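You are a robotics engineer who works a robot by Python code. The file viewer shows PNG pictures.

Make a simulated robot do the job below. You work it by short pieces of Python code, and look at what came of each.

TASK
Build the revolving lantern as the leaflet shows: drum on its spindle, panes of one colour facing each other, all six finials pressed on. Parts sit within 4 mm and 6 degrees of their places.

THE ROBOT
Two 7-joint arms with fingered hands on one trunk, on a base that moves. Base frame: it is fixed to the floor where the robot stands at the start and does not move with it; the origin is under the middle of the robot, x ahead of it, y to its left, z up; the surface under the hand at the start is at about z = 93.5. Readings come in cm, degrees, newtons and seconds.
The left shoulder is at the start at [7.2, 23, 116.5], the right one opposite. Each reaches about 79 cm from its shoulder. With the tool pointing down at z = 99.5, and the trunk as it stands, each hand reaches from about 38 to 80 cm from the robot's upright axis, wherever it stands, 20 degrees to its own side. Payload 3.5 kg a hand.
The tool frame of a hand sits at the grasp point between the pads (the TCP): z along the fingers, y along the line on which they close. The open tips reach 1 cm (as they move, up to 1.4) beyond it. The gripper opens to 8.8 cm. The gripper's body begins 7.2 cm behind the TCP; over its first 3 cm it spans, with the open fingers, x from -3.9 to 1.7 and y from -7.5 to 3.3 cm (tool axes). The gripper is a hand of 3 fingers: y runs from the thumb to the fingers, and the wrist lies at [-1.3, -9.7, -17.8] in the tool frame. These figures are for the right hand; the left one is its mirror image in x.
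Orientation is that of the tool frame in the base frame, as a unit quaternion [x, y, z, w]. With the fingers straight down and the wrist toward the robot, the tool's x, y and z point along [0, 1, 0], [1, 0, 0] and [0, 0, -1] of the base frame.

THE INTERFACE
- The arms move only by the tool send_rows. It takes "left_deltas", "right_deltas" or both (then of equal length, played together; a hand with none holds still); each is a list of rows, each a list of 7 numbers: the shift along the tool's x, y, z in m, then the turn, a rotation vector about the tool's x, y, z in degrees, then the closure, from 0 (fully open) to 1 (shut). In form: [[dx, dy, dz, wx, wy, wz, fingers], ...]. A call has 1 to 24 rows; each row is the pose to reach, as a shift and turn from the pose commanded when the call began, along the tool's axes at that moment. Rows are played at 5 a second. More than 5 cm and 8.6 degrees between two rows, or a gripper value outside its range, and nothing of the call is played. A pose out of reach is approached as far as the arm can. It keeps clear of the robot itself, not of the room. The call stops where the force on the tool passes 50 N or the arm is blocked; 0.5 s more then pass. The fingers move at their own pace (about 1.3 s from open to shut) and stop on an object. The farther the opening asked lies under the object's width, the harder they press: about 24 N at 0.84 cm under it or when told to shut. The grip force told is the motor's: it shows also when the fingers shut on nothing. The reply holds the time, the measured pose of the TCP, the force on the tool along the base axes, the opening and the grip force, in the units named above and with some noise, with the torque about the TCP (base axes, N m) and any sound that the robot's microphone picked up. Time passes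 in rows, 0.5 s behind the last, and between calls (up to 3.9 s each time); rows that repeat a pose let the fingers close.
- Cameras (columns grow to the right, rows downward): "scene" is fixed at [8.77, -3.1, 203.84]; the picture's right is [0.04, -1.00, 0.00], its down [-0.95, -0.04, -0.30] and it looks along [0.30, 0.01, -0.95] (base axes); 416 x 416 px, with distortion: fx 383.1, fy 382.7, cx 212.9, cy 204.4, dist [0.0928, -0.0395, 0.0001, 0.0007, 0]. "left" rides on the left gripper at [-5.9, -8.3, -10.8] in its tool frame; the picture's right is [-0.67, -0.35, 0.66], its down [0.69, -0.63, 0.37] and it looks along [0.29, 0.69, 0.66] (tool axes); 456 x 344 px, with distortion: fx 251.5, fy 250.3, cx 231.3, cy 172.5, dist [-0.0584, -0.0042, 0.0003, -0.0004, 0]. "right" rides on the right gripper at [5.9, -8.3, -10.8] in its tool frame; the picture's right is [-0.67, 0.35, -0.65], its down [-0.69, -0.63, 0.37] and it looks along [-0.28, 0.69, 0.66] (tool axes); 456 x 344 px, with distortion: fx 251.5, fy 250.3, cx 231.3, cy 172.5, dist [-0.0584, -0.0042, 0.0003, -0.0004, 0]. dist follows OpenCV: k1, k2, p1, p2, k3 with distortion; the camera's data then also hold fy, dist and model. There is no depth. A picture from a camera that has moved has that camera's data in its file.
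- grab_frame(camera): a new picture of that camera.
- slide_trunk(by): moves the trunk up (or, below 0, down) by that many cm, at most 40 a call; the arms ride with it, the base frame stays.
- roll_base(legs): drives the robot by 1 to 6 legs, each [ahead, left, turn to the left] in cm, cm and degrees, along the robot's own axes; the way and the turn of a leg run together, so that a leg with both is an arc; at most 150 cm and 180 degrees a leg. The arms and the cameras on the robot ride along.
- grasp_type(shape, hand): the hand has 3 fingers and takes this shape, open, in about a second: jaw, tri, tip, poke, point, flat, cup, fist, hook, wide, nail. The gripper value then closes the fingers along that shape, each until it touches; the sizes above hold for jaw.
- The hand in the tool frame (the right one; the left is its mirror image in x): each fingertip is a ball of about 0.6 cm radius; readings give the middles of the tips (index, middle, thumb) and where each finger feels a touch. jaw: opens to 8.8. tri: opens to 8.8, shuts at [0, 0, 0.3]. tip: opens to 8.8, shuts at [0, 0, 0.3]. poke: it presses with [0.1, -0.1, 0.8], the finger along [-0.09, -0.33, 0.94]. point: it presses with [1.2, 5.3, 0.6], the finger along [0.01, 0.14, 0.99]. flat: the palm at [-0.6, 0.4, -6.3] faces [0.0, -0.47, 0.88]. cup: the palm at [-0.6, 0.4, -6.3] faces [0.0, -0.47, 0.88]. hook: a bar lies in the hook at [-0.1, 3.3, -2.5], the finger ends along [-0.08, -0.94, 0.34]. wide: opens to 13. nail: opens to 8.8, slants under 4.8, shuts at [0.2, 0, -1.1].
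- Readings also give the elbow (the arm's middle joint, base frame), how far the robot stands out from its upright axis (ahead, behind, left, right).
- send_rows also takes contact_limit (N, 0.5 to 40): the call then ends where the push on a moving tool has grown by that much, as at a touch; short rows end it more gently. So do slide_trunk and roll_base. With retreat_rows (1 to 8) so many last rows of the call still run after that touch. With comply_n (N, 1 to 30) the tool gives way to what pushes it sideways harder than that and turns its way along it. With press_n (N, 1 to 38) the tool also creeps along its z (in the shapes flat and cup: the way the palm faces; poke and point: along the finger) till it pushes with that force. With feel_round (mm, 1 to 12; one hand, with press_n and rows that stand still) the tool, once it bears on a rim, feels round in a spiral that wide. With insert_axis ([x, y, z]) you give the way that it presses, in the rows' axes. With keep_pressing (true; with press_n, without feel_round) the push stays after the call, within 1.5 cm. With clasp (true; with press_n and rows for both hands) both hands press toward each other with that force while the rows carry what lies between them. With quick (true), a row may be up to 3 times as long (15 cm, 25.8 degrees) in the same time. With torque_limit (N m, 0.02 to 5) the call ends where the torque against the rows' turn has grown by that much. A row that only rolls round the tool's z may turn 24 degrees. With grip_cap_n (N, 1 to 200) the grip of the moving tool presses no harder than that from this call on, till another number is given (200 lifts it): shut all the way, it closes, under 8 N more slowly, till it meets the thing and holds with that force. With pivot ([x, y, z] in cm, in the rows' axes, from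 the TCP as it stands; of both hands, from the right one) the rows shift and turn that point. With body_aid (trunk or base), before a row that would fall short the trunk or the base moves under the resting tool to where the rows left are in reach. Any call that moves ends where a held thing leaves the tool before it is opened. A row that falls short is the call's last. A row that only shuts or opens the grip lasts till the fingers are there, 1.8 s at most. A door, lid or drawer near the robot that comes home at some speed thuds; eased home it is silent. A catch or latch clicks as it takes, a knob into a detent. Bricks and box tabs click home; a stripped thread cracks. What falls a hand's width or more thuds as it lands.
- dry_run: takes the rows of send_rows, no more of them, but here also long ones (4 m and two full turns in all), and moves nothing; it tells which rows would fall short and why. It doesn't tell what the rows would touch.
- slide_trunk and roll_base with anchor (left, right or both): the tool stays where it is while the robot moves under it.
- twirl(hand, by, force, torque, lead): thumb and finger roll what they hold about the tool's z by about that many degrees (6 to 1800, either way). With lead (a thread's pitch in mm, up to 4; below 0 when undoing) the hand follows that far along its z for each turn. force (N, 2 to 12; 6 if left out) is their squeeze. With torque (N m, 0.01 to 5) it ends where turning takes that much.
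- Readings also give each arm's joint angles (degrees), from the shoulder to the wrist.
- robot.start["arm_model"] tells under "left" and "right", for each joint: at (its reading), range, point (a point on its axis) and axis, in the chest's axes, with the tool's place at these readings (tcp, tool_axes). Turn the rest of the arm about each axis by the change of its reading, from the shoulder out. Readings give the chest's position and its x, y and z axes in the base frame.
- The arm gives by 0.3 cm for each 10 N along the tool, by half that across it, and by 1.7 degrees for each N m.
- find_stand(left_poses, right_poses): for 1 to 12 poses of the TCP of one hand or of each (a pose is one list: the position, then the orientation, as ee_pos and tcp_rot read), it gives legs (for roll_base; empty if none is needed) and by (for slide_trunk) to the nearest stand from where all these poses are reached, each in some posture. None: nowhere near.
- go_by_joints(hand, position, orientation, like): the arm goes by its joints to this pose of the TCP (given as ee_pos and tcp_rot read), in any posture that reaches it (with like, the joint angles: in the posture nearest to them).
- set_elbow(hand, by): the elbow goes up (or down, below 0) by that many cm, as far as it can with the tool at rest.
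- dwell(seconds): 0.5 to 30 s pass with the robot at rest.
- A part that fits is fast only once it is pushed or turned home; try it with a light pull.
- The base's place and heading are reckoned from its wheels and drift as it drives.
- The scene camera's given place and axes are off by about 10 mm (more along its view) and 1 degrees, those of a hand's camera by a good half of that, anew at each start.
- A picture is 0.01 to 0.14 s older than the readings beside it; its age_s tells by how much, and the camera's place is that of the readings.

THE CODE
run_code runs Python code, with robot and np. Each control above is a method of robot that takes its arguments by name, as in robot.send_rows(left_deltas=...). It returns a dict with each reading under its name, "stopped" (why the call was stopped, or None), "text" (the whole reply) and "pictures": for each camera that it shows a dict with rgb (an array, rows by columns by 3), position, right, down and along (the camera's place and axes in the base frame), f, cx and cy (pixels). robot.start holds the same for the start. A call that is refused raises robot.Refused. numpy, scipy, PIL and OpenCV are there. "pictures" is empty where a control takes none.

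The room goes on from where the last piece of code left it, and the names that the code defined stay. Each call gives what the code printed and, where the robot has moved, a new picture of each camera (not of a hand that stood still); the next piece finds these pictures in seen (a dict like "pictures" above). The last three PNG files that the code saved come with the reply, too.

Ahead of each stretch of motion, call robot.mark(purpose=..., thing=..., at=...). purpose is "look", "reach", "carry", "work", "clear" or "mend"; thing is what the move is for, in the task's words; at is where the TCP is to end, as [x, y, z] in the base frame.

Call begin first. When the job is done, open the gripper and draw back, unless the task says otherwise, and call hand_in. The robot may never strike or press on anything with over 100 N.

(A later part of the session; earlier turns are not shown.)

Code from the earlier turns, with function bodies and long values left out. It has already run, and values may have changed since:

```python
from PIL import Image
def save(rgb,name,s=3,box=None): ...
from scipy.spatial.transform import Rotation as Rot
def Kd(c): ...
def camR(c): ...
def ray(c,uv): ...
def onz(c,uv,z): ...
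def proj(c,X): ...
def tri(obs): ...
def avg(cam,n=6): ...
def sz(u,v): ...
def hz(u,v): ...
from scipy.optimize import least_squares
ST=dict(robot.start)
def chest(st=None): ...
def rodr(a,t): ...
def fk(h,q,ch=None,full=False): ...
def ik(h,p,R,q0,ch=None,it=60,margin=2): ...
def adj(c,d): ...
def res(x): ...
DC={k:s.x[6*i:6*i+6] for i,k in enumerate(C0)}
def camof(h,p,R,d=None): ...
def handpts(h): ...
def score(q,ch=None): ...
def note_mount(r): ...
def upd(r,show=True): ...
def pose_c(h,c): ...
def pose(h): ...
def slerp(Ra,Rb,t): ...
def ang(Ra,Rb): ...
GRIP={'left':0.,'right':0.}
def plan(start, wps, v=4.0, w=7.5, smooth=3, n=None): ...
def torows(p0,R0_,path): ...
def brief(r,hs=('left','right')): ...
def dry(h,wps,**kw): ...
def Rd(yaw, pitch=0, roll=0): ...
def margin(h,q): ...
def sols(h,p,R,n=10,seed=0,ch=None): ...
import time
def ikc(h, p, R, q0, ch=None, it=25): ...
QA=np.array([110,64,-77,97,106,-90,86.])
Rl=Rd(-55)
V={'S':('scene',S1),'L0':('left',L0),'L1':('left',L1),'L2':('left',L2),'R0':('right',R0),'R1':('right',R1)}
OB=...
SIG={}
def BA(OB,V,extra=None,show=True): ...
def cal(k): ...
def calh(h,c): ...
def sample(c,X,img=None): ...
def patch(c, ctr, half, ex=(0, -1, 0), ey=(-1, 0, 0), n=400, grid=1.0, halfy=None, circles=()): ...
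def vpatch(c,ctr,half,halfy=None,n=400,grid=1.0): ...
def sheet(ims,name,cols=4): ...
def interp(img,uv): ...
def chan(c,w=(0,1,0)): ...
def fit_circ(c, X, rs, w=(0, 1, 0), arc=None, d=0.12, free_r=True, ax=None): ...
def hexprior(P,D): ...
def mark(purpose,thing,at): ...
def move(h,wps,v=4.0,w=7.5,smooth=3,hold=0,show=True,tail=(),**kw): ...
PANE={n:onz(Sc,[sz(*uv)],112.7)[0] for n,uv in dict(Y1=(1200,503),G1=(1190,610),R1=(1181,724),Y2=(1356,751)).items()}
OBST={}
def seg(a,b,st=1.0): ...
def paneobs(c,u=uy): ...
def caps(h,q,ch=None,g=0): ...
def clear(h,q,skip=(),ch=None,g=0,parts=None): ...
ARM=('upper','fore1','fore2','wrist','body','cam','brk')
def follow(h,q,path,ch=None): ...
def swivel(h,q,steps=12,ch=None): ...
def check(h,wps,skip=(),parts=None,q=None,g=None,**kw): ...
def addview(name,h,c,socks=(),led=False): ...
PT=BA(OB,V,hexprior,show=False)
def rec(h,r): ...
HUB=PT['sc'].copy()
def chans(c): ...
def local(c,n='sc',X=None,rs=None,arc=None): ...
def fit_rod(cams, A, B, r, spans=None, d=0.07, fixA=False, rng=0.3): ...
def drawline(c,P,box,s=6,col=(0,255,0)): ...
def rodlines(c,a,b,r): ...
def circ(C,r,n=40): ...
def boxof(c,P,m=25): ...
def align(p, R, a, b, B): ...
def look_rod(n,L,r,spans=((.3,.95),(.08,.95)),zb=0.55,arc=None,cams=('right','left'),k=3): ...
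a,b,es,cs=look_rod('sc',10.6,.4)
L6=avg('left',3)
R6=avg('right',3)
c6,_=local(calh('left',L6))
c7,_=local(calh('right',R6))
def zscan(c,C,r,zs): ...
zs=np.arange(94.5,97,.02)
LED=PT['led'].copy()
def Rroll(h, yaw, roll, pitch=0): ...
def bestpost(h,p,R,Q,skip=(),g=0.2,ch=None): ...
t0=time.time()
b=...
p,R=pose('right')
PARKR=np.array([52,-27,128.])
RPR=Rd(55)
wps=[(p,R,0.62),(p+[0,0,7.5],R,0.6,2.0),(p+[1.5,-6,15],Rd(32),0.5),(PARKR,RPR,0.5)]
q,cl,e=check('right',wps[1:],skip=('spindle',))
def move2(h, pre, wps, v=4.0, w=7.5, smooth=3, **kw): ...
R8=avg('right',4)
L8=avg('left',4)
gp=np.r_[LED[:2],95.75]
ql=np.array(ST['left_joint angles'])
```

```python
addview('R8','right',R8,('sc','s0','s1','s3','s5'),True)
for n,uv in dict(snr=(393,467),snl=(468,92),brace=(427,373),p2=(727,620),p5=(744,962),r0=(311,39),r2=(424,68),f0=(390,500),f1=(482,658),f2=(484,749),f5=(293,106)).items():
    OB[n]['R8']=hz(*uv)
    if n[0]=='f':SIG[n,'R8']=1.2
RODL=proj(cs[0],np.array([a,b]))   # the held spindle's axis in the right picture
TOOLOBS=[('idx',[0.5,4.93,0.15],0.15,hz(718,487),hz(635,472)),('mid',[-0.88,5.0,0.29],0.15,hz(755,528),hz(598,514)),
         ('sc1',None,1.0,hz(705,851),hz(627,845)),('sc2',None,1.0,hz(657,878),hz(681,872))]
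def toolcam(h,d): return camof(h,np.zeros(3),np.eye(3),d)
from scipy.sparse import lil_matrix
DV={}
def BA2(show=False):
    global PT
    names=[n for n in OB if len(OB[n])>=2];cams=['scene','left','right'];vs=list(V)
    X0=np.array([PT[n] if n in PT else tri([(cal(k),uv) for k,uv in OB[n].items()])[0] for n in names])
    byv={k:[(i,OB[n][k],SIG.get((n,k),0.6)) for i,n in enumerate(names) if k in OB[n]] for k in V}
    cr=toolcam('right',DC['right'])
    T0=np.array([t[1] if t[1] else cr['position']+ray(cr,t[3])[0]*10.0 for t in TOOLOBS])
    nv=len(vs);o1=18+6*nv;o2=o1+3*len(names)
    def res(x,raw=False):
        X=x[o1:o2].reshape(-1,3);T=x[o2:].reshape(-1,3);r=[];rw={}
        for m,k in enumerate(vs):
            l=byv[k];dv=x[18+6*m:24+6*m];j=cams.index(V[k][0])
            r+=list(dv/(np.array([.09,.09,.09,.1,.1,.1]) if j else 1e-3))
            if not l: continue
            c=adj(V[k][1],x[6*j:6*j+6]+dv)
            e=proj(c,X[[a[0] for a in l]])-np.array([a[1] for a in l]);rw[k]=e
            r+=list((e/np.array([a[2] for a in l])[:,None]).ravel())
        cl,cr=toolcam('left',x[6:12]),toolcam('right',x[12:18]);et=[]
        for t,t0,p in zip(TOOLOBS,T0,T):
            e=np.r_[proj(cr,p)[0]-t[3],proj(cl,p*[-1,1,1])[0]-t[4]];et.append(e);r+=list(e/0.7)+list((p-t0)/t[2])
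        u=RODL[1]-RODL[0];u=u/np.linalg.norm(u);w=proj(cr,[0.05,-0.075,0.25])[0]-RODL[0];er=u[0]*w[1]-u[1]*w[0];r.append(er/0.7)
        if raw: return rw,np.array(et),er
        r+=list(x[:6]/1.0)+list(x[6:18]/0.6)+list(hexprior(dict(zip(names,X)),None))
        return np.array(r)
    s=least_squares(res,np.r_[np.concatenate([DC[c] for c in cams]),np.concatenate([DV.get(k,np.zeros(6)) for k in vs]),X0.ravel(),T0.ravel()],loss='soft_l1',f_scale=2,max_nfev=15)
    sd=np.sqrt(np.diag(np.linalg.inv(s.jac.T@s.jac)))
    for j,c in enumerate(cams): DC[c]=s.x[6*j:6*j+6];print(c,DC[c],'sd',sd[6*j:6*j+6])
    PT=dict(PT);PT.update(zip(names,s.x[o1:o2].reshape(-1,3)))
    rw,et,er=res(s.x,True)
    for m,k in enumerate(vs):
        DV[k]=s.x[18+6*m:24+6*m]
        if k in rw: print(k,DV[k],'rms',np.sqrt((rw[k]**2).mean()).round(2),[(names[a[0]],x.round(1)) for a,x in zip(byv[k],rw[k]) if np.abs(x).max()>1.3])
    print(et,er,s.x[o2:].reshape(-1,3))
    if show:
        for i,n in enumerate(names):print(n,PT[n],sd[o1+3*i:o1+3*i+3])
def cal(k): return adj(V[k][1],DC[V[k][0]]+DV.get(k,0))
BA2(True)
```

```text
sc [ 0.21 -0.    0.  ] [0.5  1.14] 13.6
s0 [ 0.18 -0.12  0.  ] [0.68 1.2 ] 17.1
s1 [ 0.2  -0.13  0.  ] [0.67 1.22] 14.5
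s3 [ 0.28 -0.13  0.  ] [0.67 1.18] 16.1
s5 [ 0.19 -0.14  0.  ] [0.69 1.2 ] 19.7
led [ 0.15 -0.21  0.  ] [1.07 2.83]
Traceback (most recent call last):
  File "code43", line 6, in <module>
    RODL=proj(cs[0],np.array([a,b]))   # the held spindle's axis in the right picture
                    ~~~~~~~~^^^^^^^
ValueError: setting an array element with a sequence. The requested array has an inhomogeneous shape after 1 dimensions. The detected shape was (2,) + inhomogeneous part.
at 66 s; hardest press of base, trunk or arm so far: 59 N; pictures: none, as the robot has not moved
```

```python
OB['sc'].pop('R8')
RODL=proj(cs[0],np.array([HUB+[0.07,-0.11,11.15],HUB+[0.08,-0.04,0.55]]))
TOOLOBS=[('idx',[0.5,4.93,0.15],0.15,hz(718,487),hz(635,472)),('mid',[-0.88,5.0,0.29],0.15,hz(755,528),hz(598,514)),
         ('sc1',None,1.0,hz(705,851),hz(627,845)),('sc2',None,1.0,hz(657,878),hz(681,872))]
def toolcam(h,d): return camof(h,np.zeros(3),np.eye(3),d)
DV={}
def cal(k): return adj(V[k][1],DC[V[k][0]]+DV.get(k,0))
def BA2(show=False):
    global PT
    names=[n for n in OB if len(OB[n])>=2];cams=['scene','left','right'];vs=list(V)
    X0=np.array([PT[n] if n in PT else tri([(cal(k),uv) for k,uv in OB[n].items()])[0] for n in names])
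    byv={k:[(i,OB[n][k],SIG.get((n,k),0.6)) for i,n in enumerate(names) if k in OB[n]] for k in V}
    cr=toolcam('right',DC['right'])
    T0=np.array([t[1] if t[1] else cr['position']+ray(cr,t[3])[0]*10.0 for t in TOOLOBS])
    nv=len(vs);o1=18+6*nv;o2=o1+3*len(names)
    def res(x,raw=False):
        X=x[o1:o2].reshape(-1,3);T=x[o2:].reshape(-1,3);r=[];rw={}
        for m,k in enumerate(vs):
            l=byv[k];dv=x[18+6*m:24+6*m];j=cams.index(V[k][0])
            r+=list(dv/(np.array([.09,.09,.09,.1,.1,.1]) if j else 1e-2))
            if not l: continue
            c=adj(V[k][1],x[6*j:6*j+6]+dv)
            e=proj(c,X[[a[0] for a in l]])-np.array([a[1] for a in l]);rw[k]=e
            r+=list((e/np.array([a[2] for a in l])[:,None]).ravel())
        cl,cr=toolcam('left',x[6:12]),toolcam('right',x[12:18]);et=[]
        for t,t0,p in zip(TOOLOBS,T0,T):
            e=np.r_[proj(cr,p)[0]-t[3],proj(cl,p*[-1,1,1])[0]-t[4]];et.append(e);r+=list(e/0.7)+list((p-t0)/t[2])
        u=RODL[1]-RODL[0];u=u/np.linalg.norm(u);w=proj(cr,[0.05,-0.075,0.25])[0]-RODL[0];er=u[0]*w[1]-u[1]*w[0];r.append(er/0.7)
        if raw: return rw,np.array(et),er
        r+=list(x[:6]/1.0)+list(x[6:18]/0.6)+list(hexprior(dict(zip(names,X)),None))
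        return np.array(r)
    s=least_squares(res,np.r_[np.concatenate([DC[c] for c in cams]),np.concatenate([DV.get(k,np.zeros(6)) for k in vs]),X0.ravel(),T0.ravel()],loss='soft_l1',f_scale=2,max_nfev=25)
    sd=np.sqrt(np.diag(np.linalg.inv(s.jac.T@s.jac)))
    for j,c in enumerate(cams): DC[c]=s.x[6*j:6*j+6];print(c,DC[c],'sd',sd[6*j:6*j+6])
    PT=dict(PT);PT.update(zip(names,s.x[o1:o2].reshape(-1,3)))
    rw,et,er=res(s.x,True)
    for m,k in enumerate(vs):
        DV[k]=s.x[18+6*m:24+6*m]
        if k in rw: print(k,DV[k],'rms',np.sqrt((rw[k]**2).mean()).round(2),[(names[a[0]],x.round(1)) for a,x in zip(byv[k],rw[k]) if np.abs(x).max()>1.3])
    print(et,er,s.x[o2:].reshape(-1,3))
    if show:
        for i,n in enumerate(names):print(n,PT[n],sd[o1+3*i:o1+3*i+3])
BA2(True)
```

```text
scene [-0.74  0.66 -0.37 -1.31 -0.4  -0.66] sd [0.49 0.67 0.32 0.34 0.25 0.15]
left [ 0.27  0.36  0.49 -0.3   0.32  0.42] sd [0.09 0.08 0.17 0.12 0.12 0.14]
right [ 0.32  0.14 -0.03  0.14  0.41  0.27] sd [0.09 0.07 0.16 0.15 0.12 0.12]
S [-0.  0. -0. -0. -0. -0.] rms 0.24 []
L0 [-0.05 -0.08  0.12  0.04 -0.02 -0.07] rms 0.34 [('r2', array([ 0.8, -1.4]))]
L1 [ 0.01 -0.01 -0.01  0.01  0.01  0.03] rms 0.12 []
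L2 [ 0.01  0.05 -0.04 -0.05  0.    0.04] rms 0.18 []
R0 [ 0.03  0.04 -0.03 -0.04 -0.02  0.03] rms 0.3 []
R1 [ 0.01 -0.02 -0.   -0.01  0.01  0.03] rms 0.24 []
R2 [-0.02  0.05 -0.11  0.02 -0.01 -0.02] rms 0.35 []
R5 [ 0.02  0.07  0.   -0.06  0.01 -0.01] rms 0.17 []
R4 [-0.03  0.02 -0.03 -0.01 -0.02  0.  ] rms 0.01 []
R8 [ 0.01 -0.01  0.11  0.06  0.02 -0.03] rms 0.33 []
[[ 0.16  0.22  0.09 -0.18]
 [ 0.14  0.03  0.18 -0.04]
 [ 0.04 -0.05  0.04  0.05]
 [-0.11 -0.15 -0.09  0.15]] 0.4849542644054632 [[ 0.54  4.93  0.17]
 [-0.9   5.    0.27]
 [ 0.16 -4.5  -3.66]
 [ 0.13 -4.78 -2.85]]
snr [58.56 -5.53 94.75] [0.11 0.07 0.19]
str [ 62.75  -5.88 120.79] [0.13 0.07 0.16]
led [ 52.16 -15.23  96.31] [0.1  0.06 0.17]
sp [ 57.78 -16.41 107.69] [0.13 0.07 0.18]
p1 [ 69.82 -14.6  112.58] [0.16 0.09 0.18]
p2 [ 69.49 -19.8  112.44] [0.15 0.09 0.18]
p3 [ 68.89 -24.95 112.55] [0.18 0.11 0.2 ]
p4 [ 68.29 -30.06 112.56] [0.2  0.14 0.21]
p5 [ 67.73 -35.2  112.75] [0.16 0.12 0.18]
p6 [ 66.96 -40.13 113.02] [0.32 0.31 0.39]
sc [45.05  2.92 99.02] [0.09 0.06 0.16]
s0 [53.16 -2.9  98.82] [0.09 0.05 0.15]
s1 [54.14  7.03 98.82] [0.09 0.06 0.16]
s2 [46.04 12.85 98.81] [0.1  0.07 0.16]
s3 [36.94  8.74 98.81] [0.1  0.07 0.16]
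s4 [35.95 -1.2  98.82] [0.1  0.07 0.16]
s5 [44.06 -7.01 98.81] [0.09 0.06 0.16]
f0 [58.19 -8.4  95.77] [0.15 0.1  0.25]
f1 [ 64.54 -18.    95.83] [0.19 0.12 0.27]
f2 [ 64.72 -23.6   95.83] [0.23 0.14 0.34]
f3 [ 72.86 -18.94  95.92] [0.23 0.17 0.31]
f4 [46.31 17.94 95.69] [0.18 0.14 0.35]
f5 [48.65 21.73 95.77] [0.16 0.15 0.29]
r1 [58.67 43.01 96.65] [0.16 0.25 0.31]
r2 [57.57 33.01 96.84] [0.16 0.14 0.23]
r3 [50.63 48.84 96.59] [0.18 0.3  0.36]
brace [60.48  2.72 94.73] [0.11 0.09 0.2 ]
sfr [77.78 -7.34 94.52] [0.45 0.13 0.46]
snl [62.7  36.06 94.75] [0.21 0.25 0.29]
r0 [48.67 29.09 96.68] [0.13 0.12 0.21]
at 66 s; hardest press of base, trunk or arm so far: 59 N; pictures: none, as the robot has not moved
```

```python
HUB=PT['sc'].copy();LED=PT['led'].copy();TAB=94.55;PLATE=96.05
OBST['spindle']=seg(HUB+[0,0,10.6],HUB-[0,0,3])
for i in range(6): OBST['s%d'%i]=circ(PT['s%d'%i],1.2,9)
OBST['hs']=circ([57.78,-16.41,96.9],1.1,9)
for n in PANE: PANE[n]=PANE[n]+[0.2,0.2,0.25];OBST[n]=paneobs(PANE[n])
gp=np.r_[LED[:2],TAB+1.42]
for yaw,roll in ((0,25),(8,25),(5,28)):
    RL=Rroll('left',yaw,roll);b=bestpost('left',gp,RL,ql);print(yaw,roll,b)
    qg=b[1];qh,_,_=check('left',[(gp+[0,0,21],RL,.15)],q=qg,g=.15)
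    RP=Rroll('left',-25,roll)
    q2,_,_=check('left',[(gp+[0,0,17],RL,.4),(np.r_[HUB[:2],114],RP,.4)],q=qg,g=.4)
    q3,_,_=check('left',[(np.r_[HUB[:2],PLATE+1.42],RP,.4)],q=q2,g=.4,skip=('spindle',))
    print('  spindle vs hand',clear('left',q3,g=.4))
    print('  joint path',min(clear('left',ql+(qh-ql)*t)[0] for t in np.linspace(0,1,15)),[fk('left',ql+(qh-ql)*t)[0].round() for t in (.25,.5,.75)])
```

```text
0 25 (np.float64(3.4), array([ 131.95,   13.88, -122.84,   88.23,   74.94,  -33.07,  145.44]), (np.float64(-0.1), 'fing2', 'hs'), 24)
check left rows 8 ikerr 0.01 margin 24 dq 9 clear (np.float64(-0.5), 'fing2', 'hs') q [ 145.   27. -110.   80.  122.  -49.  105.] elbow [ 29.  18. 138.]
check left rows 12 ikerr 0.01 margin 24 dq 11 clear (np.float64(0.4), 'fing2', 'hs') q [ 135.   68. -105.  116.  121.  -40.   66.] elbow [ 26.  39. 134.]
check left rows 7 ikerr 0.02 margin 22 dq 14 clear (np.float64(3.4), 'body', 's2') q [ 116.   60. -112.  122.   65.  -26.  101.] elbow [ 31.  38. 127.]
  spindle vs hand (np.float64(1.6), 'body', 'spindle')
  joint path 6.0 [array([ 47.,  11., 121.]), array([ 48.,  -0., 119.]), array([ 50.,  -9., 117.])]
8 25 (np.float64(3.2), array([ 132.53,   11.98, -121.61,   87.86,   80.06,  -41.17,  152.4 ]), (np.float64(0.4), 'fing2', 'hs'), 20)
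check left rows 8 ikerr 0.00 margin 22 dq 7 clear (np.float64(0.0), 'fing2', 'hs') q [ 146.   25. -109.   80.  120.  -56.  118.] elbow [ 28.  17. 138.]
check left rows 12 ikerr 0.01 margin 22 dq 14 clear (np.float64(0.7), 'fing2', 'hs') q [ 132.   68. -102.  116.  120.  -43.   68.] elbow [ 26.  40. 134.]
check left rows 7 ikerr 0.01 margin 22 dq 12 clear (np.float64(3.4), 'body', 's2') q [ 114.   61. -109.  122.   67.  -29.   99.] elbow [ 31.  39. 127.]
  spindle vs hand (np.float64(1.6), 'body', 'spindle')
  joint path 5.8 [array([ 47.,  11., 121.]), array([ 48.,  -0., 119.]), array([ 50.,  -9., 117.])]
5 28 (np.float64(2.9), array([ 130.  ,   14.9 , -120.13,   89.82,   71.48,  -39.13,  155.07]), (np.float64(0.2), 'fing2', 'hs'), 17)
check left rows 8 ikerr 0.01 margin 19 dq 9 clear (np.float64(-0.2), 'fing2', 'hs') q [ 145.   27. -110.   82.  117.  -50.  116.] elbow [ 28.  18. 138.]
check left rows 12 ikerr 0.01 margin 19 dq 14 clear (np.float64(0.6), 'fing2', 'hs') q [ 132.   69. -102.  116.  122.  -40.   66.] elbow [ 26.  40. 133.]
check left rows 7 ikerr 0.01 margin 22 dq 14 clear (np.float64(3.0), 'body', 's2') q [ 113.   62. -109.  122.   66.  -25.   98.] elbow [ 31.  39. 126.]
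  spindle vs hand (np.float64(2.0), 'fing2', 'spindle')
  joint path 5.7 [array([ 47.,  11., 121.]), array([ 48.,  -0., 119.]), array([ 50.,  -9., 117.])]
at 66 s; hardest press of base, trunk or arm so far: 59 N; pictures: none, as the robot has not moved
```

```python
RL=Rroll('left',10,25);b=bestpost('left',gp,RL,ql,g=.25);print(b)
qg=b[1];qh,_,_=check('left',[(gp+[0,0,21],RL,.25)],q=qg,g=.25)
mark('reach','LED ring',gp)
r=upd(robot.go_by_joints(hand='left',position=list(gp+[0,0,21]),orientation=list(Rot.from_matrix(RL).as_quat()),like=list(qh)));brief(r,('left',));rec('left',r)
q,cl,e=check('left',[(gp+[0,0,3.5],RL,.25)],parts=ARM);check('left',[(gp,RL,.25)],q=q,parts=ARM)
if cl>2 and e<.1:
    r=move('left',[(gp+[0,0,3.5],RL,.25)])
L9=avg('left',4);R9=avg('right',4)
save(L9['rgb'],'l.png',3);save(R9['rgb'],'r.png',5,(0,80,230,260))
C,uv,rr,sc=fit_circ(calh('left',L9),LED,[(1.08,1),(2.75,-1)],w=(0,0,1),d=.08);print(C-LED,rr,sc)
```

```text
(np.float64(3.2), array([ 133.08,   11.17, -121.82,   87.6 ,   81.62,  -42.53,  154.11]), (np.float64(0.6), 'fing2', 'hs'), 18)
check left rows 8 ikerr 0.00 margin 20 dq 7 clear (np.float64(0.3), 'fing2', 'hs') q [ 146.   24. -109.   80.  120.  -58.  120.] elbow [ 28.  17. 138.]
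t 68.1 stopped: None
  left pos [52.17, -15.35, 116.97] F [-0.1, -0.3, -0.6] T [0.02, -0.01, 0.03] open 8.78 gf 0.0 q [144.6, 25.3, -105.9, 80.2, 117.9, -60.9, 121.8]
  | hardest press of base, trunk or arm so far: 59 N
  | stops so far: 1
check left rows 7 ikerr 0.00 margin 24 dq 6 clear (np.float64(3.1), 'cam', 'G1') q [ 135.   15. -118.   88.   88.  -45.  148.] elbow [ 32.  13. 131.]
check left rows 3 ikerr 0.00 margin 19 dq 2 clear (np.float64(3.1), 'cam', 'G1') q [ 132.   12. -120.   88.   81.  -44.  153.] elbow [ 33.  13. 129.]
t 70.0 stopped: None
  left pos [52.39, -15.18, 99.33] F [-0.3, 0.2, 0.6] T [-0.02, 0.01, 0.04] open 6.57 gf 0.1 q [135.7, 15.1, -118.9, 89.2, 86.4, -44.4, 149.1]
  | left joints allow a turn about the tool's z of: [160.0, -10.0]
  | hardest press of base, trunk or arm so far: 59 N
  | stops so far: 1
  rows 7 at [ 52.44 -15.2   99.41] err [ 0.29  0.04 -0.06] rot err [-0.23 -0.25 -0.06]
[-0.06 -0.    0.  ] [1.15 2.78] 14.988751584491933
at 70 s; hardest press of base, trunk or arm so far: 59 N; pictures: scene, left, l.png, r.png
```

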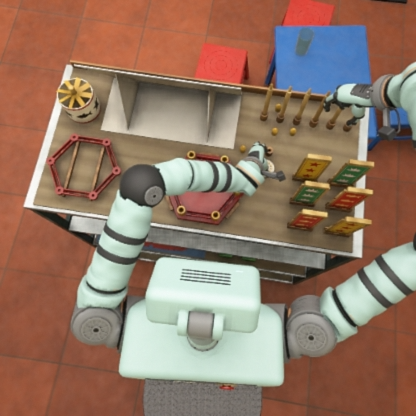

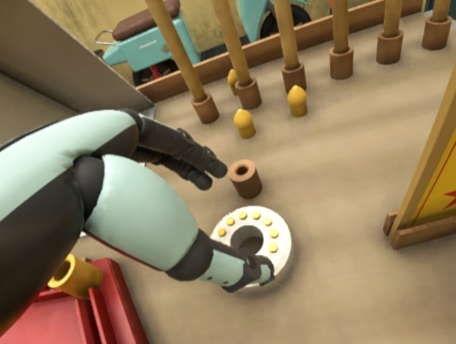

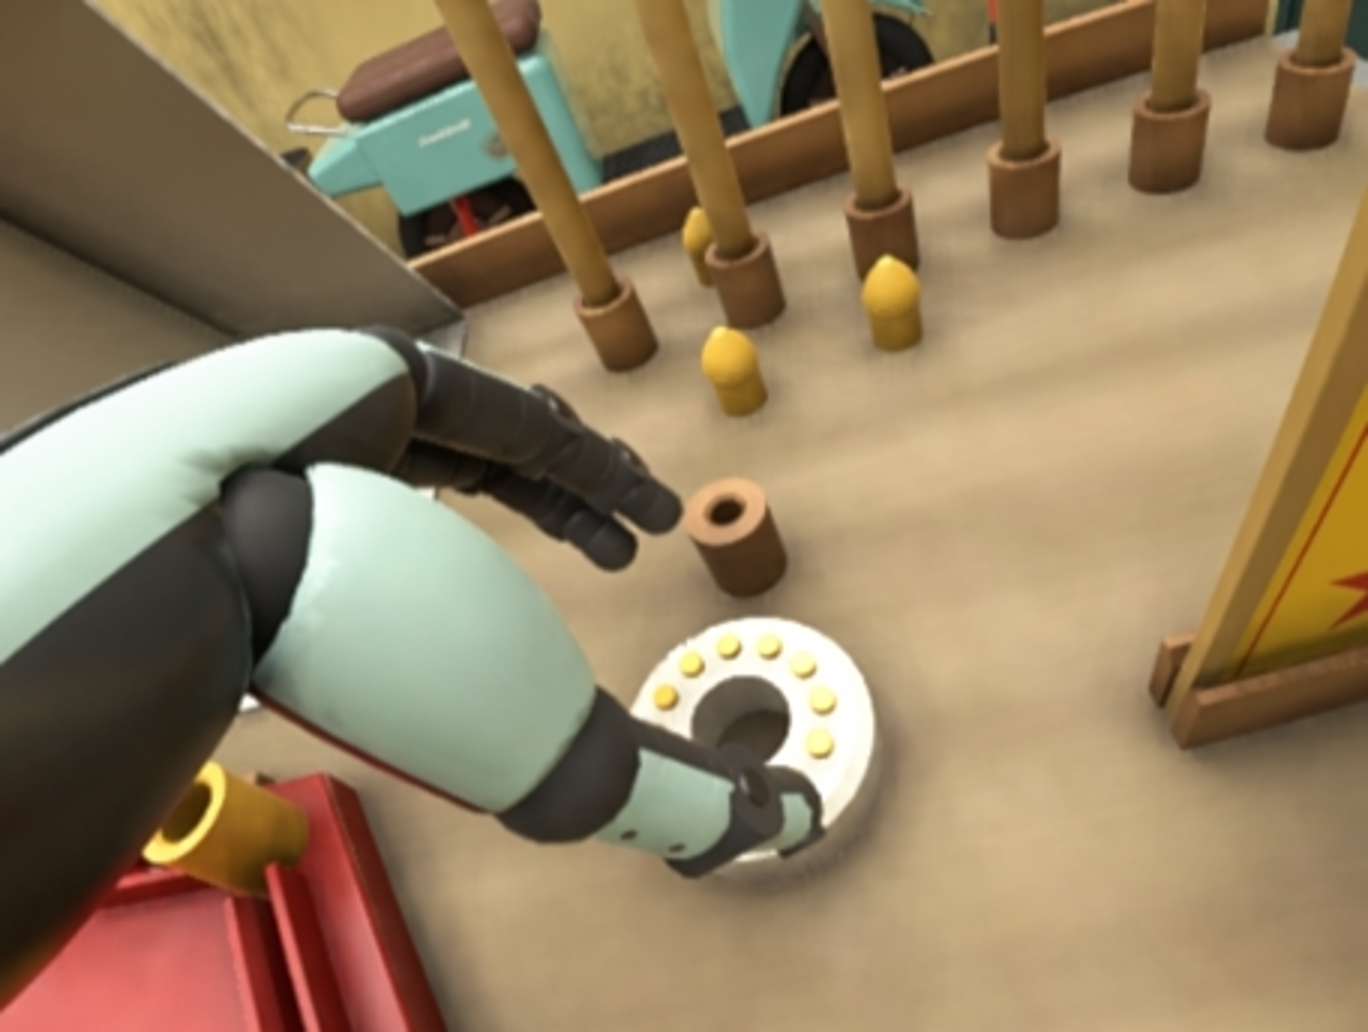

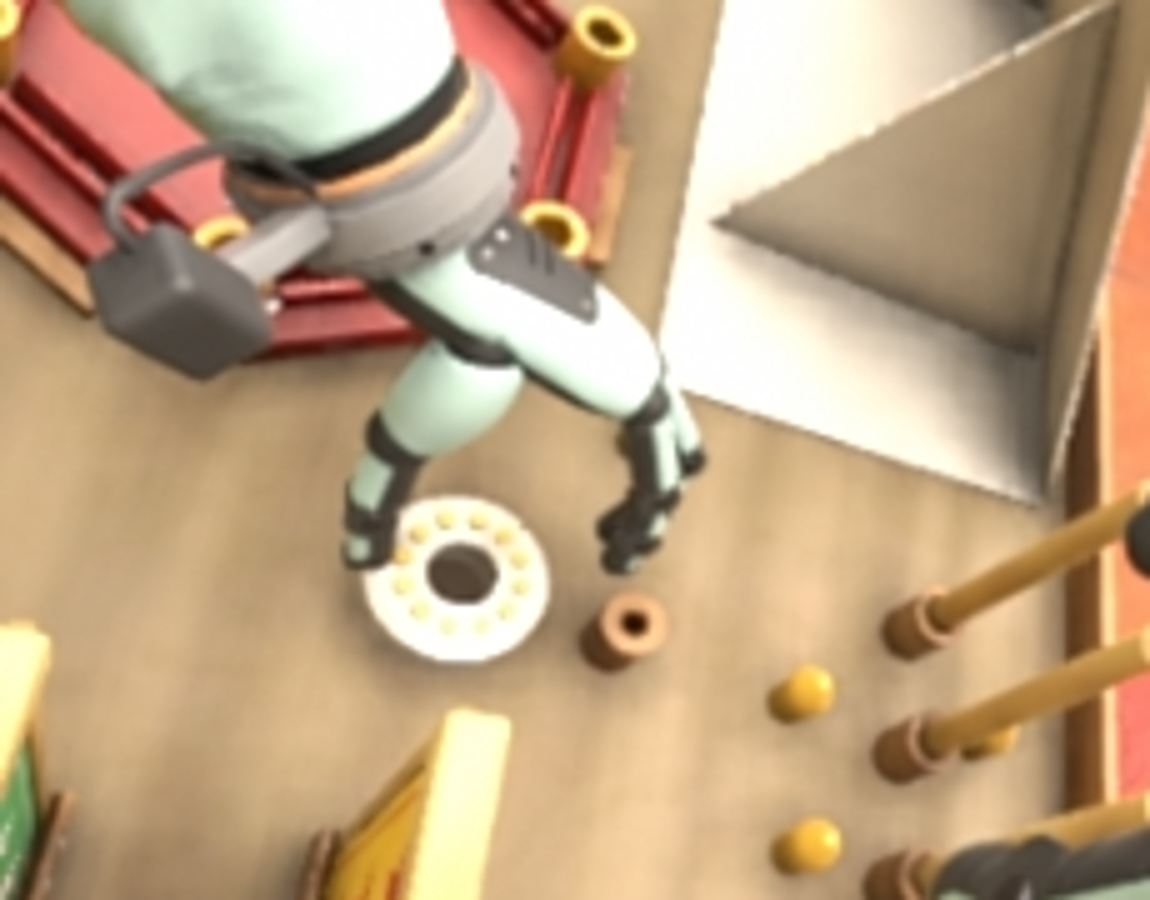

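```python
tgt=np.r_[LED[:2]+[-0.06,0],95.8]+Rd(10)@np.array([-0.1,0,0])
r=move('left',[(tgt+[0,0,1.5],RL,.25,1.0),(tgt,RL,.25,.4)],smooth=2,contact_limit=2.5)
print(r['left_fingertips'],r['p']+np.array(r['left_fingertips'])@r['R'].T)
L9=avg('left',3);R9=avg('right',3)
sheet([Image.fromarray(L9['rgb']).crop((160,130,330,300)).resize((680,680),Image.BICUBIC),Image.fromarray(R9['rgb']).crop((50,140,150,240)).resize((680,680),Image.BICUBIC)],'b.png')
```

```text
t 72.3 stopped: None
  left pos [51.81, -15.52, 95.89] F [0.2, 0.3, 0.2] T [0.01, 0.0, -0.01] open 6.56 gf 0.1 q [130.2, 13.2, -117.6, 88.7, 80.4, -47.3, 154.2]
  | left_touch: [-, [1.31, 3.85, 0.99], -]
  | left joints allow a turn about the tool's z of: [160.0, -10.0]
  | hardest press of base, trunk or arm so far: 59 N
  | stops so far: 1
  rows 7 at [ 51.87 -15.52  95.91] err [-0.25 -0.19  0.11] rot err [-0.12  0.24 -0.03]
[[-0.46, 3.87, 0.39], [0.91, 3.86, 0.25], [-0.02, -4.0, 0.19]] [[ 55.78 -15.42  95.73]
 [ 55.54 -14.14  95.28]
 [ 47.94 -16.31  95.76]]
at 72 s; hardest press of base, trunk or arm so far: 59 N; pictures: scene, left, b.png
```

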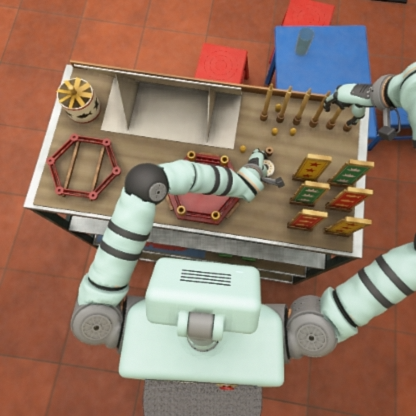

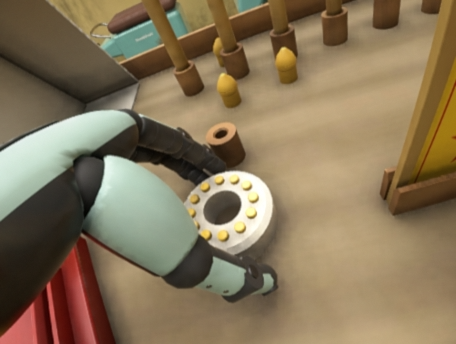

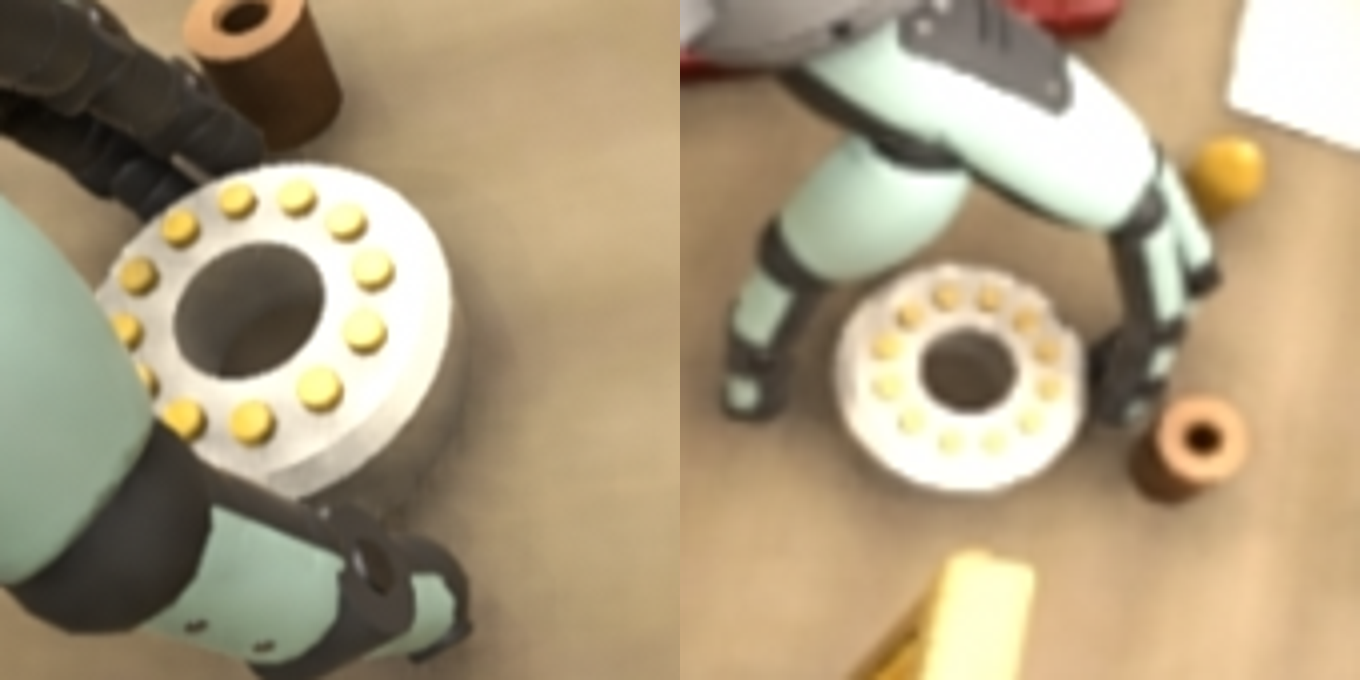

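```python
p,R=pose('left');tgt=p+[0.15,0.05,0.0]
r=move('left',[(tgt,R,.36)],smooth=1,tail=(.45,.6,.6,.6),grip_cap_n=12)
print(r['left_fingertips'],r['p']+np.array(r['left_fingertips'])@r['R'].T)
L9=avg('left',3);R9=avg('right',3)
sheet([Image.fromarray(L9['rgb']).crop((160,130,330,300)).resize((680,680),Image.BICUBIC),Image.fromarray(R9['rgb']).crop((50,140,150,240)).resize((680,680),Image.BICUBIC)],'b.png')
```

```text
t 73.8 stopped: None
  left pos [52.0, -15.55, 95.92] F [0.1, 0.1, -0.4] T [-0.05, -0.05, 0.0] open 4.91 gf 12.2 q [130.1, 13.2, -117.6, 88.4, 80.6, -47.2, 153.8]
  | left_mean force: [-0.05, 0.05, 0.0]
  | left_touch: [[-0.53, 2.8, 0.29], [0.82, 2.82, 0.41], [0.07, -2.7, 0.21]]
  | right_mean force: [0.15, -0.13, -0.23]
  | left joints allow a turn about the tool's z of: [160.0, -10.0]
  | hardest press of base, trunk or arm so far: 59 N
  | stops so far: 1
  rows 5 at [ 51.88 -15.64  95.84] err [-0.14 -0.17 -0.07] rot err [-0.15 -0.   -0.08]
[[-0.49, 3.08, 0.29], [0.94, 3.15, 0.28], [0.0, -3.08, 0.19]] [[ 55.01 -15.67  95.78]
 [ 54.85 -14.38  95.17]
 [ 48.86 -16.25  95.69]]
at 74 s; hardest press of base, trunk or arm so far: 59 N; pictures: scene, left, b.png
```

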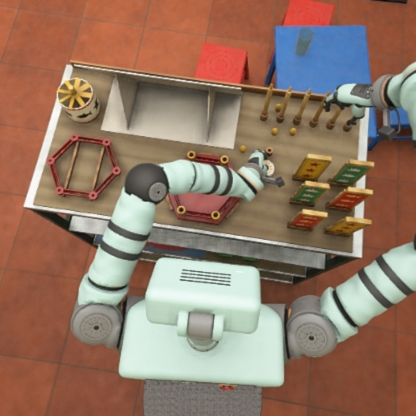

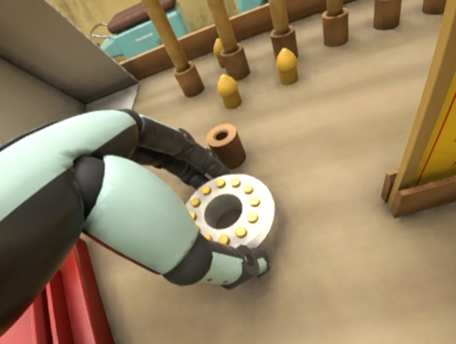

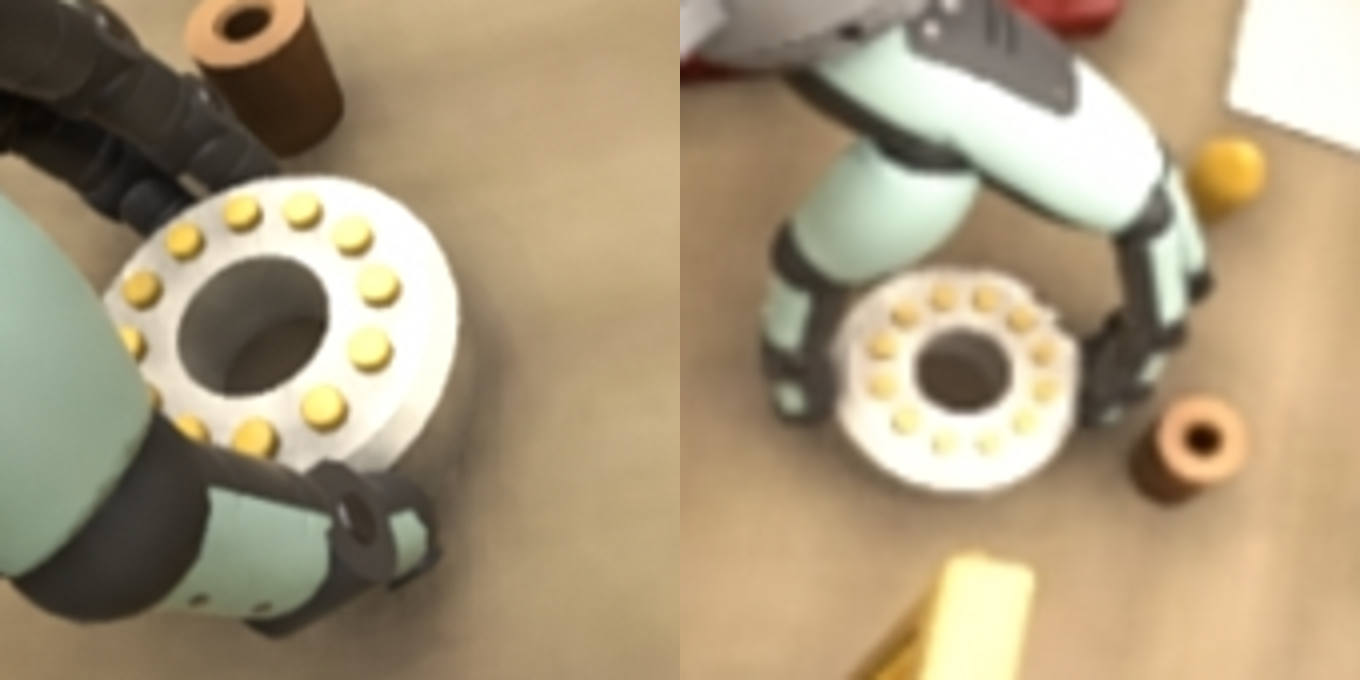

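```python
p,R=pose('left')
C,uv,rr,sc=fit_circ(calh('left',L9),[52.0,-15.25,96.45],[(1.15,1)],w=(0,0,1),d=.06);print(C,rr,sc)
C2,uv,rr,sc=fit_circ(calh('right',R9),[52.0,-15.25,96.45],[(1.15,1)],w=(0,0,1),d=.1);print(C2,rr,sc)
ringT=R.T@(C-p);upT=R.T@[0,0,1.];print(ringT)
RP=Rroll('left',-20,25)
tgt=HUB*[1,1,0]+[0,0,113.0]-RP@ringT
wps=[(p+[0,0,2],R,.6,1.2),(p+[0,0,16],R,.6),(tgt+[0,0,2.5],RP,.6),(tgt,RP,.6,1.0)]
q,cl,e=check('left',wps,parts=ARM);check('left',[(tgt-[0,0,15],RP,.4)],q=q,g=.4)
assert cl>2 and e<.1
mark('carry','LED ring',[*HUB[:2],PLATE+1.4])
r=move('left',wps)
L9=avg('left',3);R9=avg('right',3)
sheet([Image.fromarray(L9['rgb']).crop((160,130,380,320)).resize((880,760),Image.BICUBIC),Image.fromarray(R9['rgb']).crop((0,0,170,160)).resize((807,760),Image.BICUBIC)],'b.png')
```

```text
[ 51.84 -15.42  96.45] [1.1] 11.823910465186094
[ 52.18 -15.21  96.45] [1.08] 10.491271267114003
[-0.05 -0.   -0.64]
check left rows 15 ikerr 0.02 margin 19 dq 12 clear (np.float64(2.9), 'cam', 'G1') q [ 132.   68. -103.  120.  109.  -42.   82.] elbow [ 26.  39. 134.]
check left rows 6 ikerr 0.01 margin 19 dq 13 clear (np.float64(1.4), 'body', 'spindle') q [ 112.   61. -106.  124.   62.  -35.  110.] elbow [ 32.  39. 126.]
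t 77.3 stopped: None
  left pos [44.82, 2.84, 112.55] F [0.4, -1.1, -1.6] T [-0.03, -0.01, 0.04] open 4.87 gf 12.1 q [132.2, 68.6, -101.4, 120.2, 109.9, -44.1, 82.9]
  | left_touch: [[-0.5, 2.79, 0.3], [0.95, 2.85, 0.4], [0.07, -2.6, 0.25]]
  | left joints allow a turn about the tool's z of: [110.0, -90.0]
  | hardest press of base, trunk or arm so far: 59 N
  | stops so far: 1
  rows 15 at [ 44.85   2.85 112.54] err [-0.13  0.14  0.15] rot err [0.36 0.04 0.25]
at 77 s; hardest press of base, trunk or arm so far: 59 N; pictures: scene, left, b.png
```

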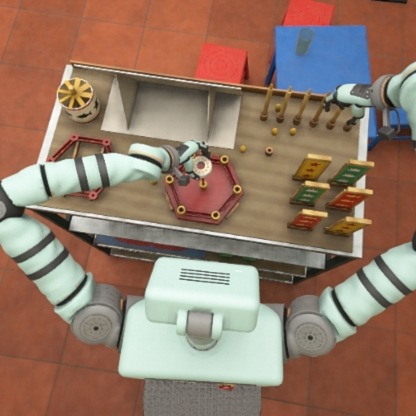

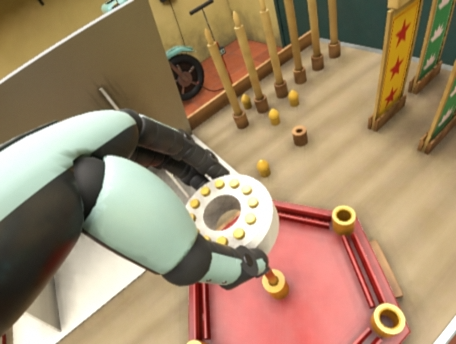

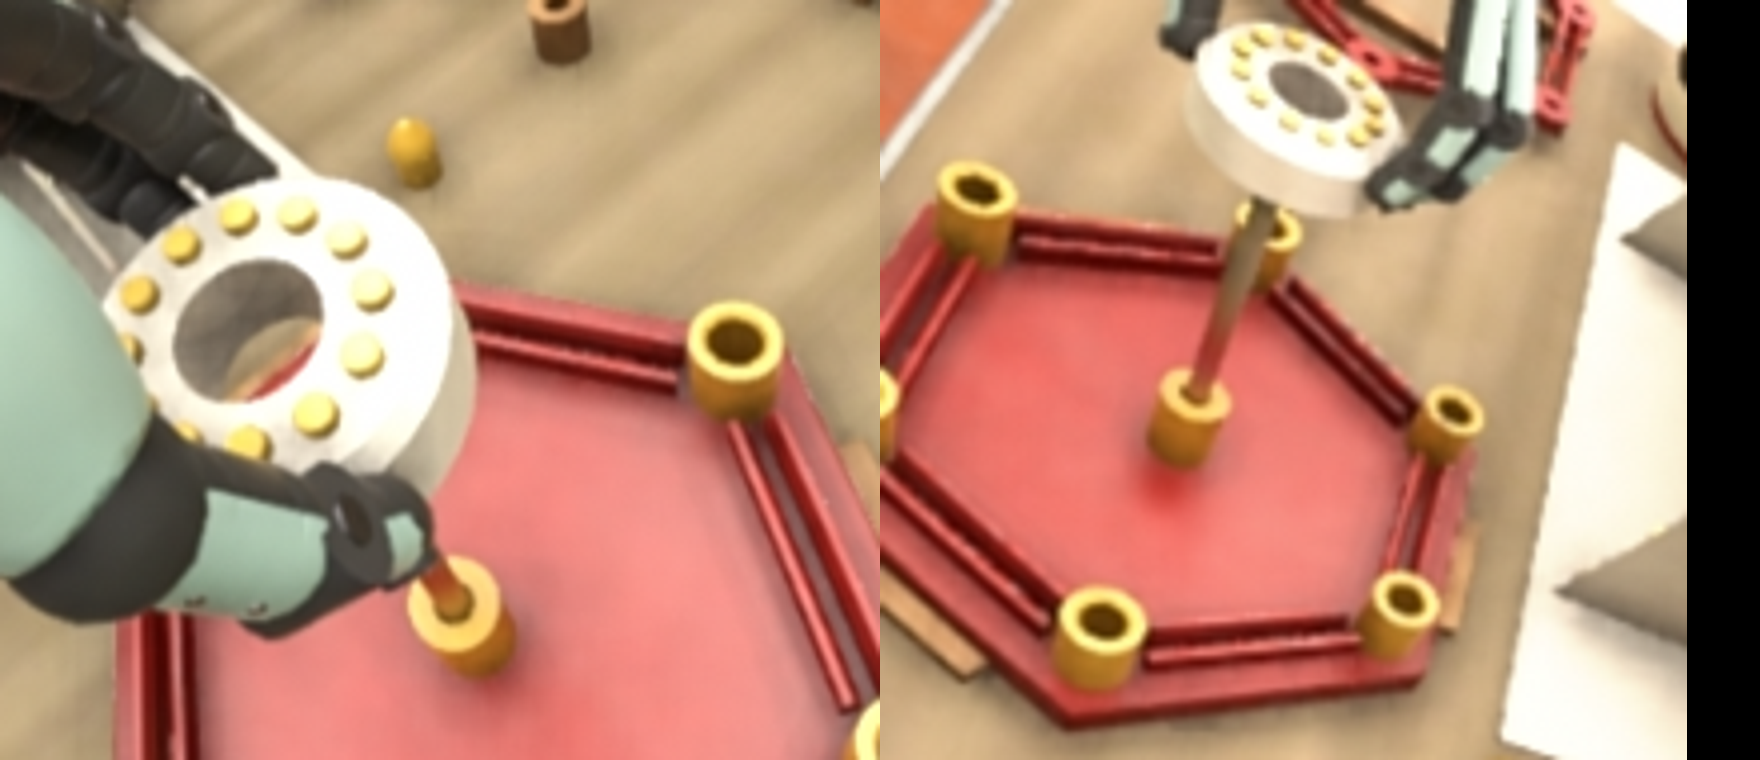

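```python
from scipy import ndimage as ndi
def dots(c,C,rmin=1.2,rmax=2.5):
    # yellow LED dots, found in a top view through C
    n=200;half=3.0;a,b=np.meshgrid(np.linspace(-half,half,n),np.linspace(-half,half,n));X=C+np.stack([a,b,0*a],-1)
    im=sample(c,X).astype(float);y=im[...,0]-im[...,2];rr=np.hypot(a,b)
    m=(y>45)&(im[...,1]>130)&(rr>rmin)&(rr<rmax);lab,k=ndi.label(m);o=[]
    for i in range(1,k+1):
        s=lab==i;ar=s.sum()*(2*half/n)**2
        if 0.14<ar<0.5: o.append(proj(c,(X[s]*y[s][:,None]).sum(0)/y[s].sum())[0])
    return np.array(o)
def ledpose(cams,C0,r=1.85):
    D=[dots(c,C0) for c in cams];print([len(d) for d in D])
    def model(x):
        t=x[5]+np.arange(12)*np.pi/6;Q=Rot.from_rotvec([x[3],x[4],0]).as_matrix()
        return x[:3]+x[6]*np.c_[np.cos(t),np.sin(t),0*t]@Q.T,Q[:,2]
    def res(x):
        M,_=model(x);o=[]
        for c,d in zip(cams,D):
            if len(d)==0: continue
            uv=proj(c,M);e=uv[None]-d[:,None];j=np.linalg.norm(e,axis=2).argmin(1);o+=list(e[np.arange(len(d)),j].ravel())
        return np.array(o+[(x[6]-r)/.05])
    s=min((least_squares(res,np.r_[C0,0,0,ph,r],loss='soft_l1',f_scale=.4) for ph in (0,.17,.35)),key=lambda s:s.cost)
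    return s.x[:3],model(s.x)[1],s.x[6],np.sqrt(np.mean(s.fun**2))
cl_,e1=local(calh('left',L9),'s5');cr,e2=local(calh('right',R9),'s5');print(e1,e2,local(calh('left',L9),'s4')[1],local(calh('right',R9),'s0')[1])
p,R=pose('left')
C,nv,rr,rms=ledpose([cl_,cr],p+R@ringT+[0,0,.1]);print(C,nv,np.degrees(np.arccos(nv[2])),rr,rms,C-HUB)
```

```text
[-0.01 -0.08  0.  ] [0.12 0.07 0.  ] [-0.03 -0.05  0.  ] [0.15 0.11 0.  ]
[9, 3]
[ 45.05   3.22 113.14] [-0.03 -0.04  1.  ] 3.051729042777454 1.8393388687723509 0.3883481231432542 [-0.    0.3  14.12]
at 77 s; hardest press of base, trunk or arm so far: 59 N; pictures: none, as the robot has not moved
```

```python
pn,Rn=align(p-e1,R,C,C-nv*1.95,HUB+[0,0,0.6]);pn=pn+e1;print(pn)
wps=[(pn+[0,0,10.6],Rn,.6,1.),(pn+[0,0,1],Rn,.6,2.),(pn,Rn,.6,.6)]
check('left',wps,g=.4)
ringT=R.T@(C+e1-p);upT=R.T@nv
r=move('left',wps,smooth=2,contact_limit=4)
L9=avg('left',3);R9=avg('right',3)
sheet([Image.fromarray(L9['rgb']).crop((160,130,380,320)).resize((880,760),Image.BICUBIC),Image.fromarray(R9['rgb']).crop((0,0,170,160)).resize((807,760),Image.BICUBIC)],'b.png')
cl_,e1=local(calh('left',L9),'s5');cr,e2=local(calh('right',R9),'s5');print(e1,e2)
p,R=pose('left')
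C,nv,rr,rms=ledpose([cl_,cr],p+R@ringT);print(C,nv,np.degrees(np.arccos(nv[2])),rr,rms,C-HUB,C-nv*1.95-HUB)
```

```text
[ 44.83   2.53 100.99]
check left rows 10 ikerr 0.01 margin 20 dq 6 clear (np.float64(1.0), 'fing2', 'spindle') q [ 117.   64. -105.  124.   75.  -34.  102.] elbow [ 30.  39. 128.]
t 82.3 stopped: None
  left pos [45.07, 2.37, 100.89] F [0.7, -0.1, 0.1] T [-0.03, -0.02, 0.02] open 4.87 gf 12.2 q [116.7, 64.0, -104.3, 124.6, 75.0, -34.4, 102.6]
  | left_touch: [[-0.38, 2.66, 0.32], [0.85, 2.85, 0.45], [0.03, -2.7, 0.22]]
  | left joints allow a turn about the tool's z of: [20.0, -110.0]
  | hardest press of base, trunk or arm so far: 59 N
  | stops so far: 1
  rows 9 at [ 45.06   2.45 100.81] err [ 0.23 -0.08 -0.18] rot err [-0.05 -0.28  0.18]
[-0.1   0.22  0.  ] [ 0.11 -0.01  0.  ]
[8, 2]
[ 45.26   2.6  101.61] [-0.    0.04  1.  ] 2.0368543065849964 1.7979728068730865 0.4008313861106829 [ 0.21 -0.32  2.59] [ 0.22 -0.39  0.65]
at 82 s; hardest press of base, trunk or arm so far: 59 N; pictures: scene, left, b.png
```

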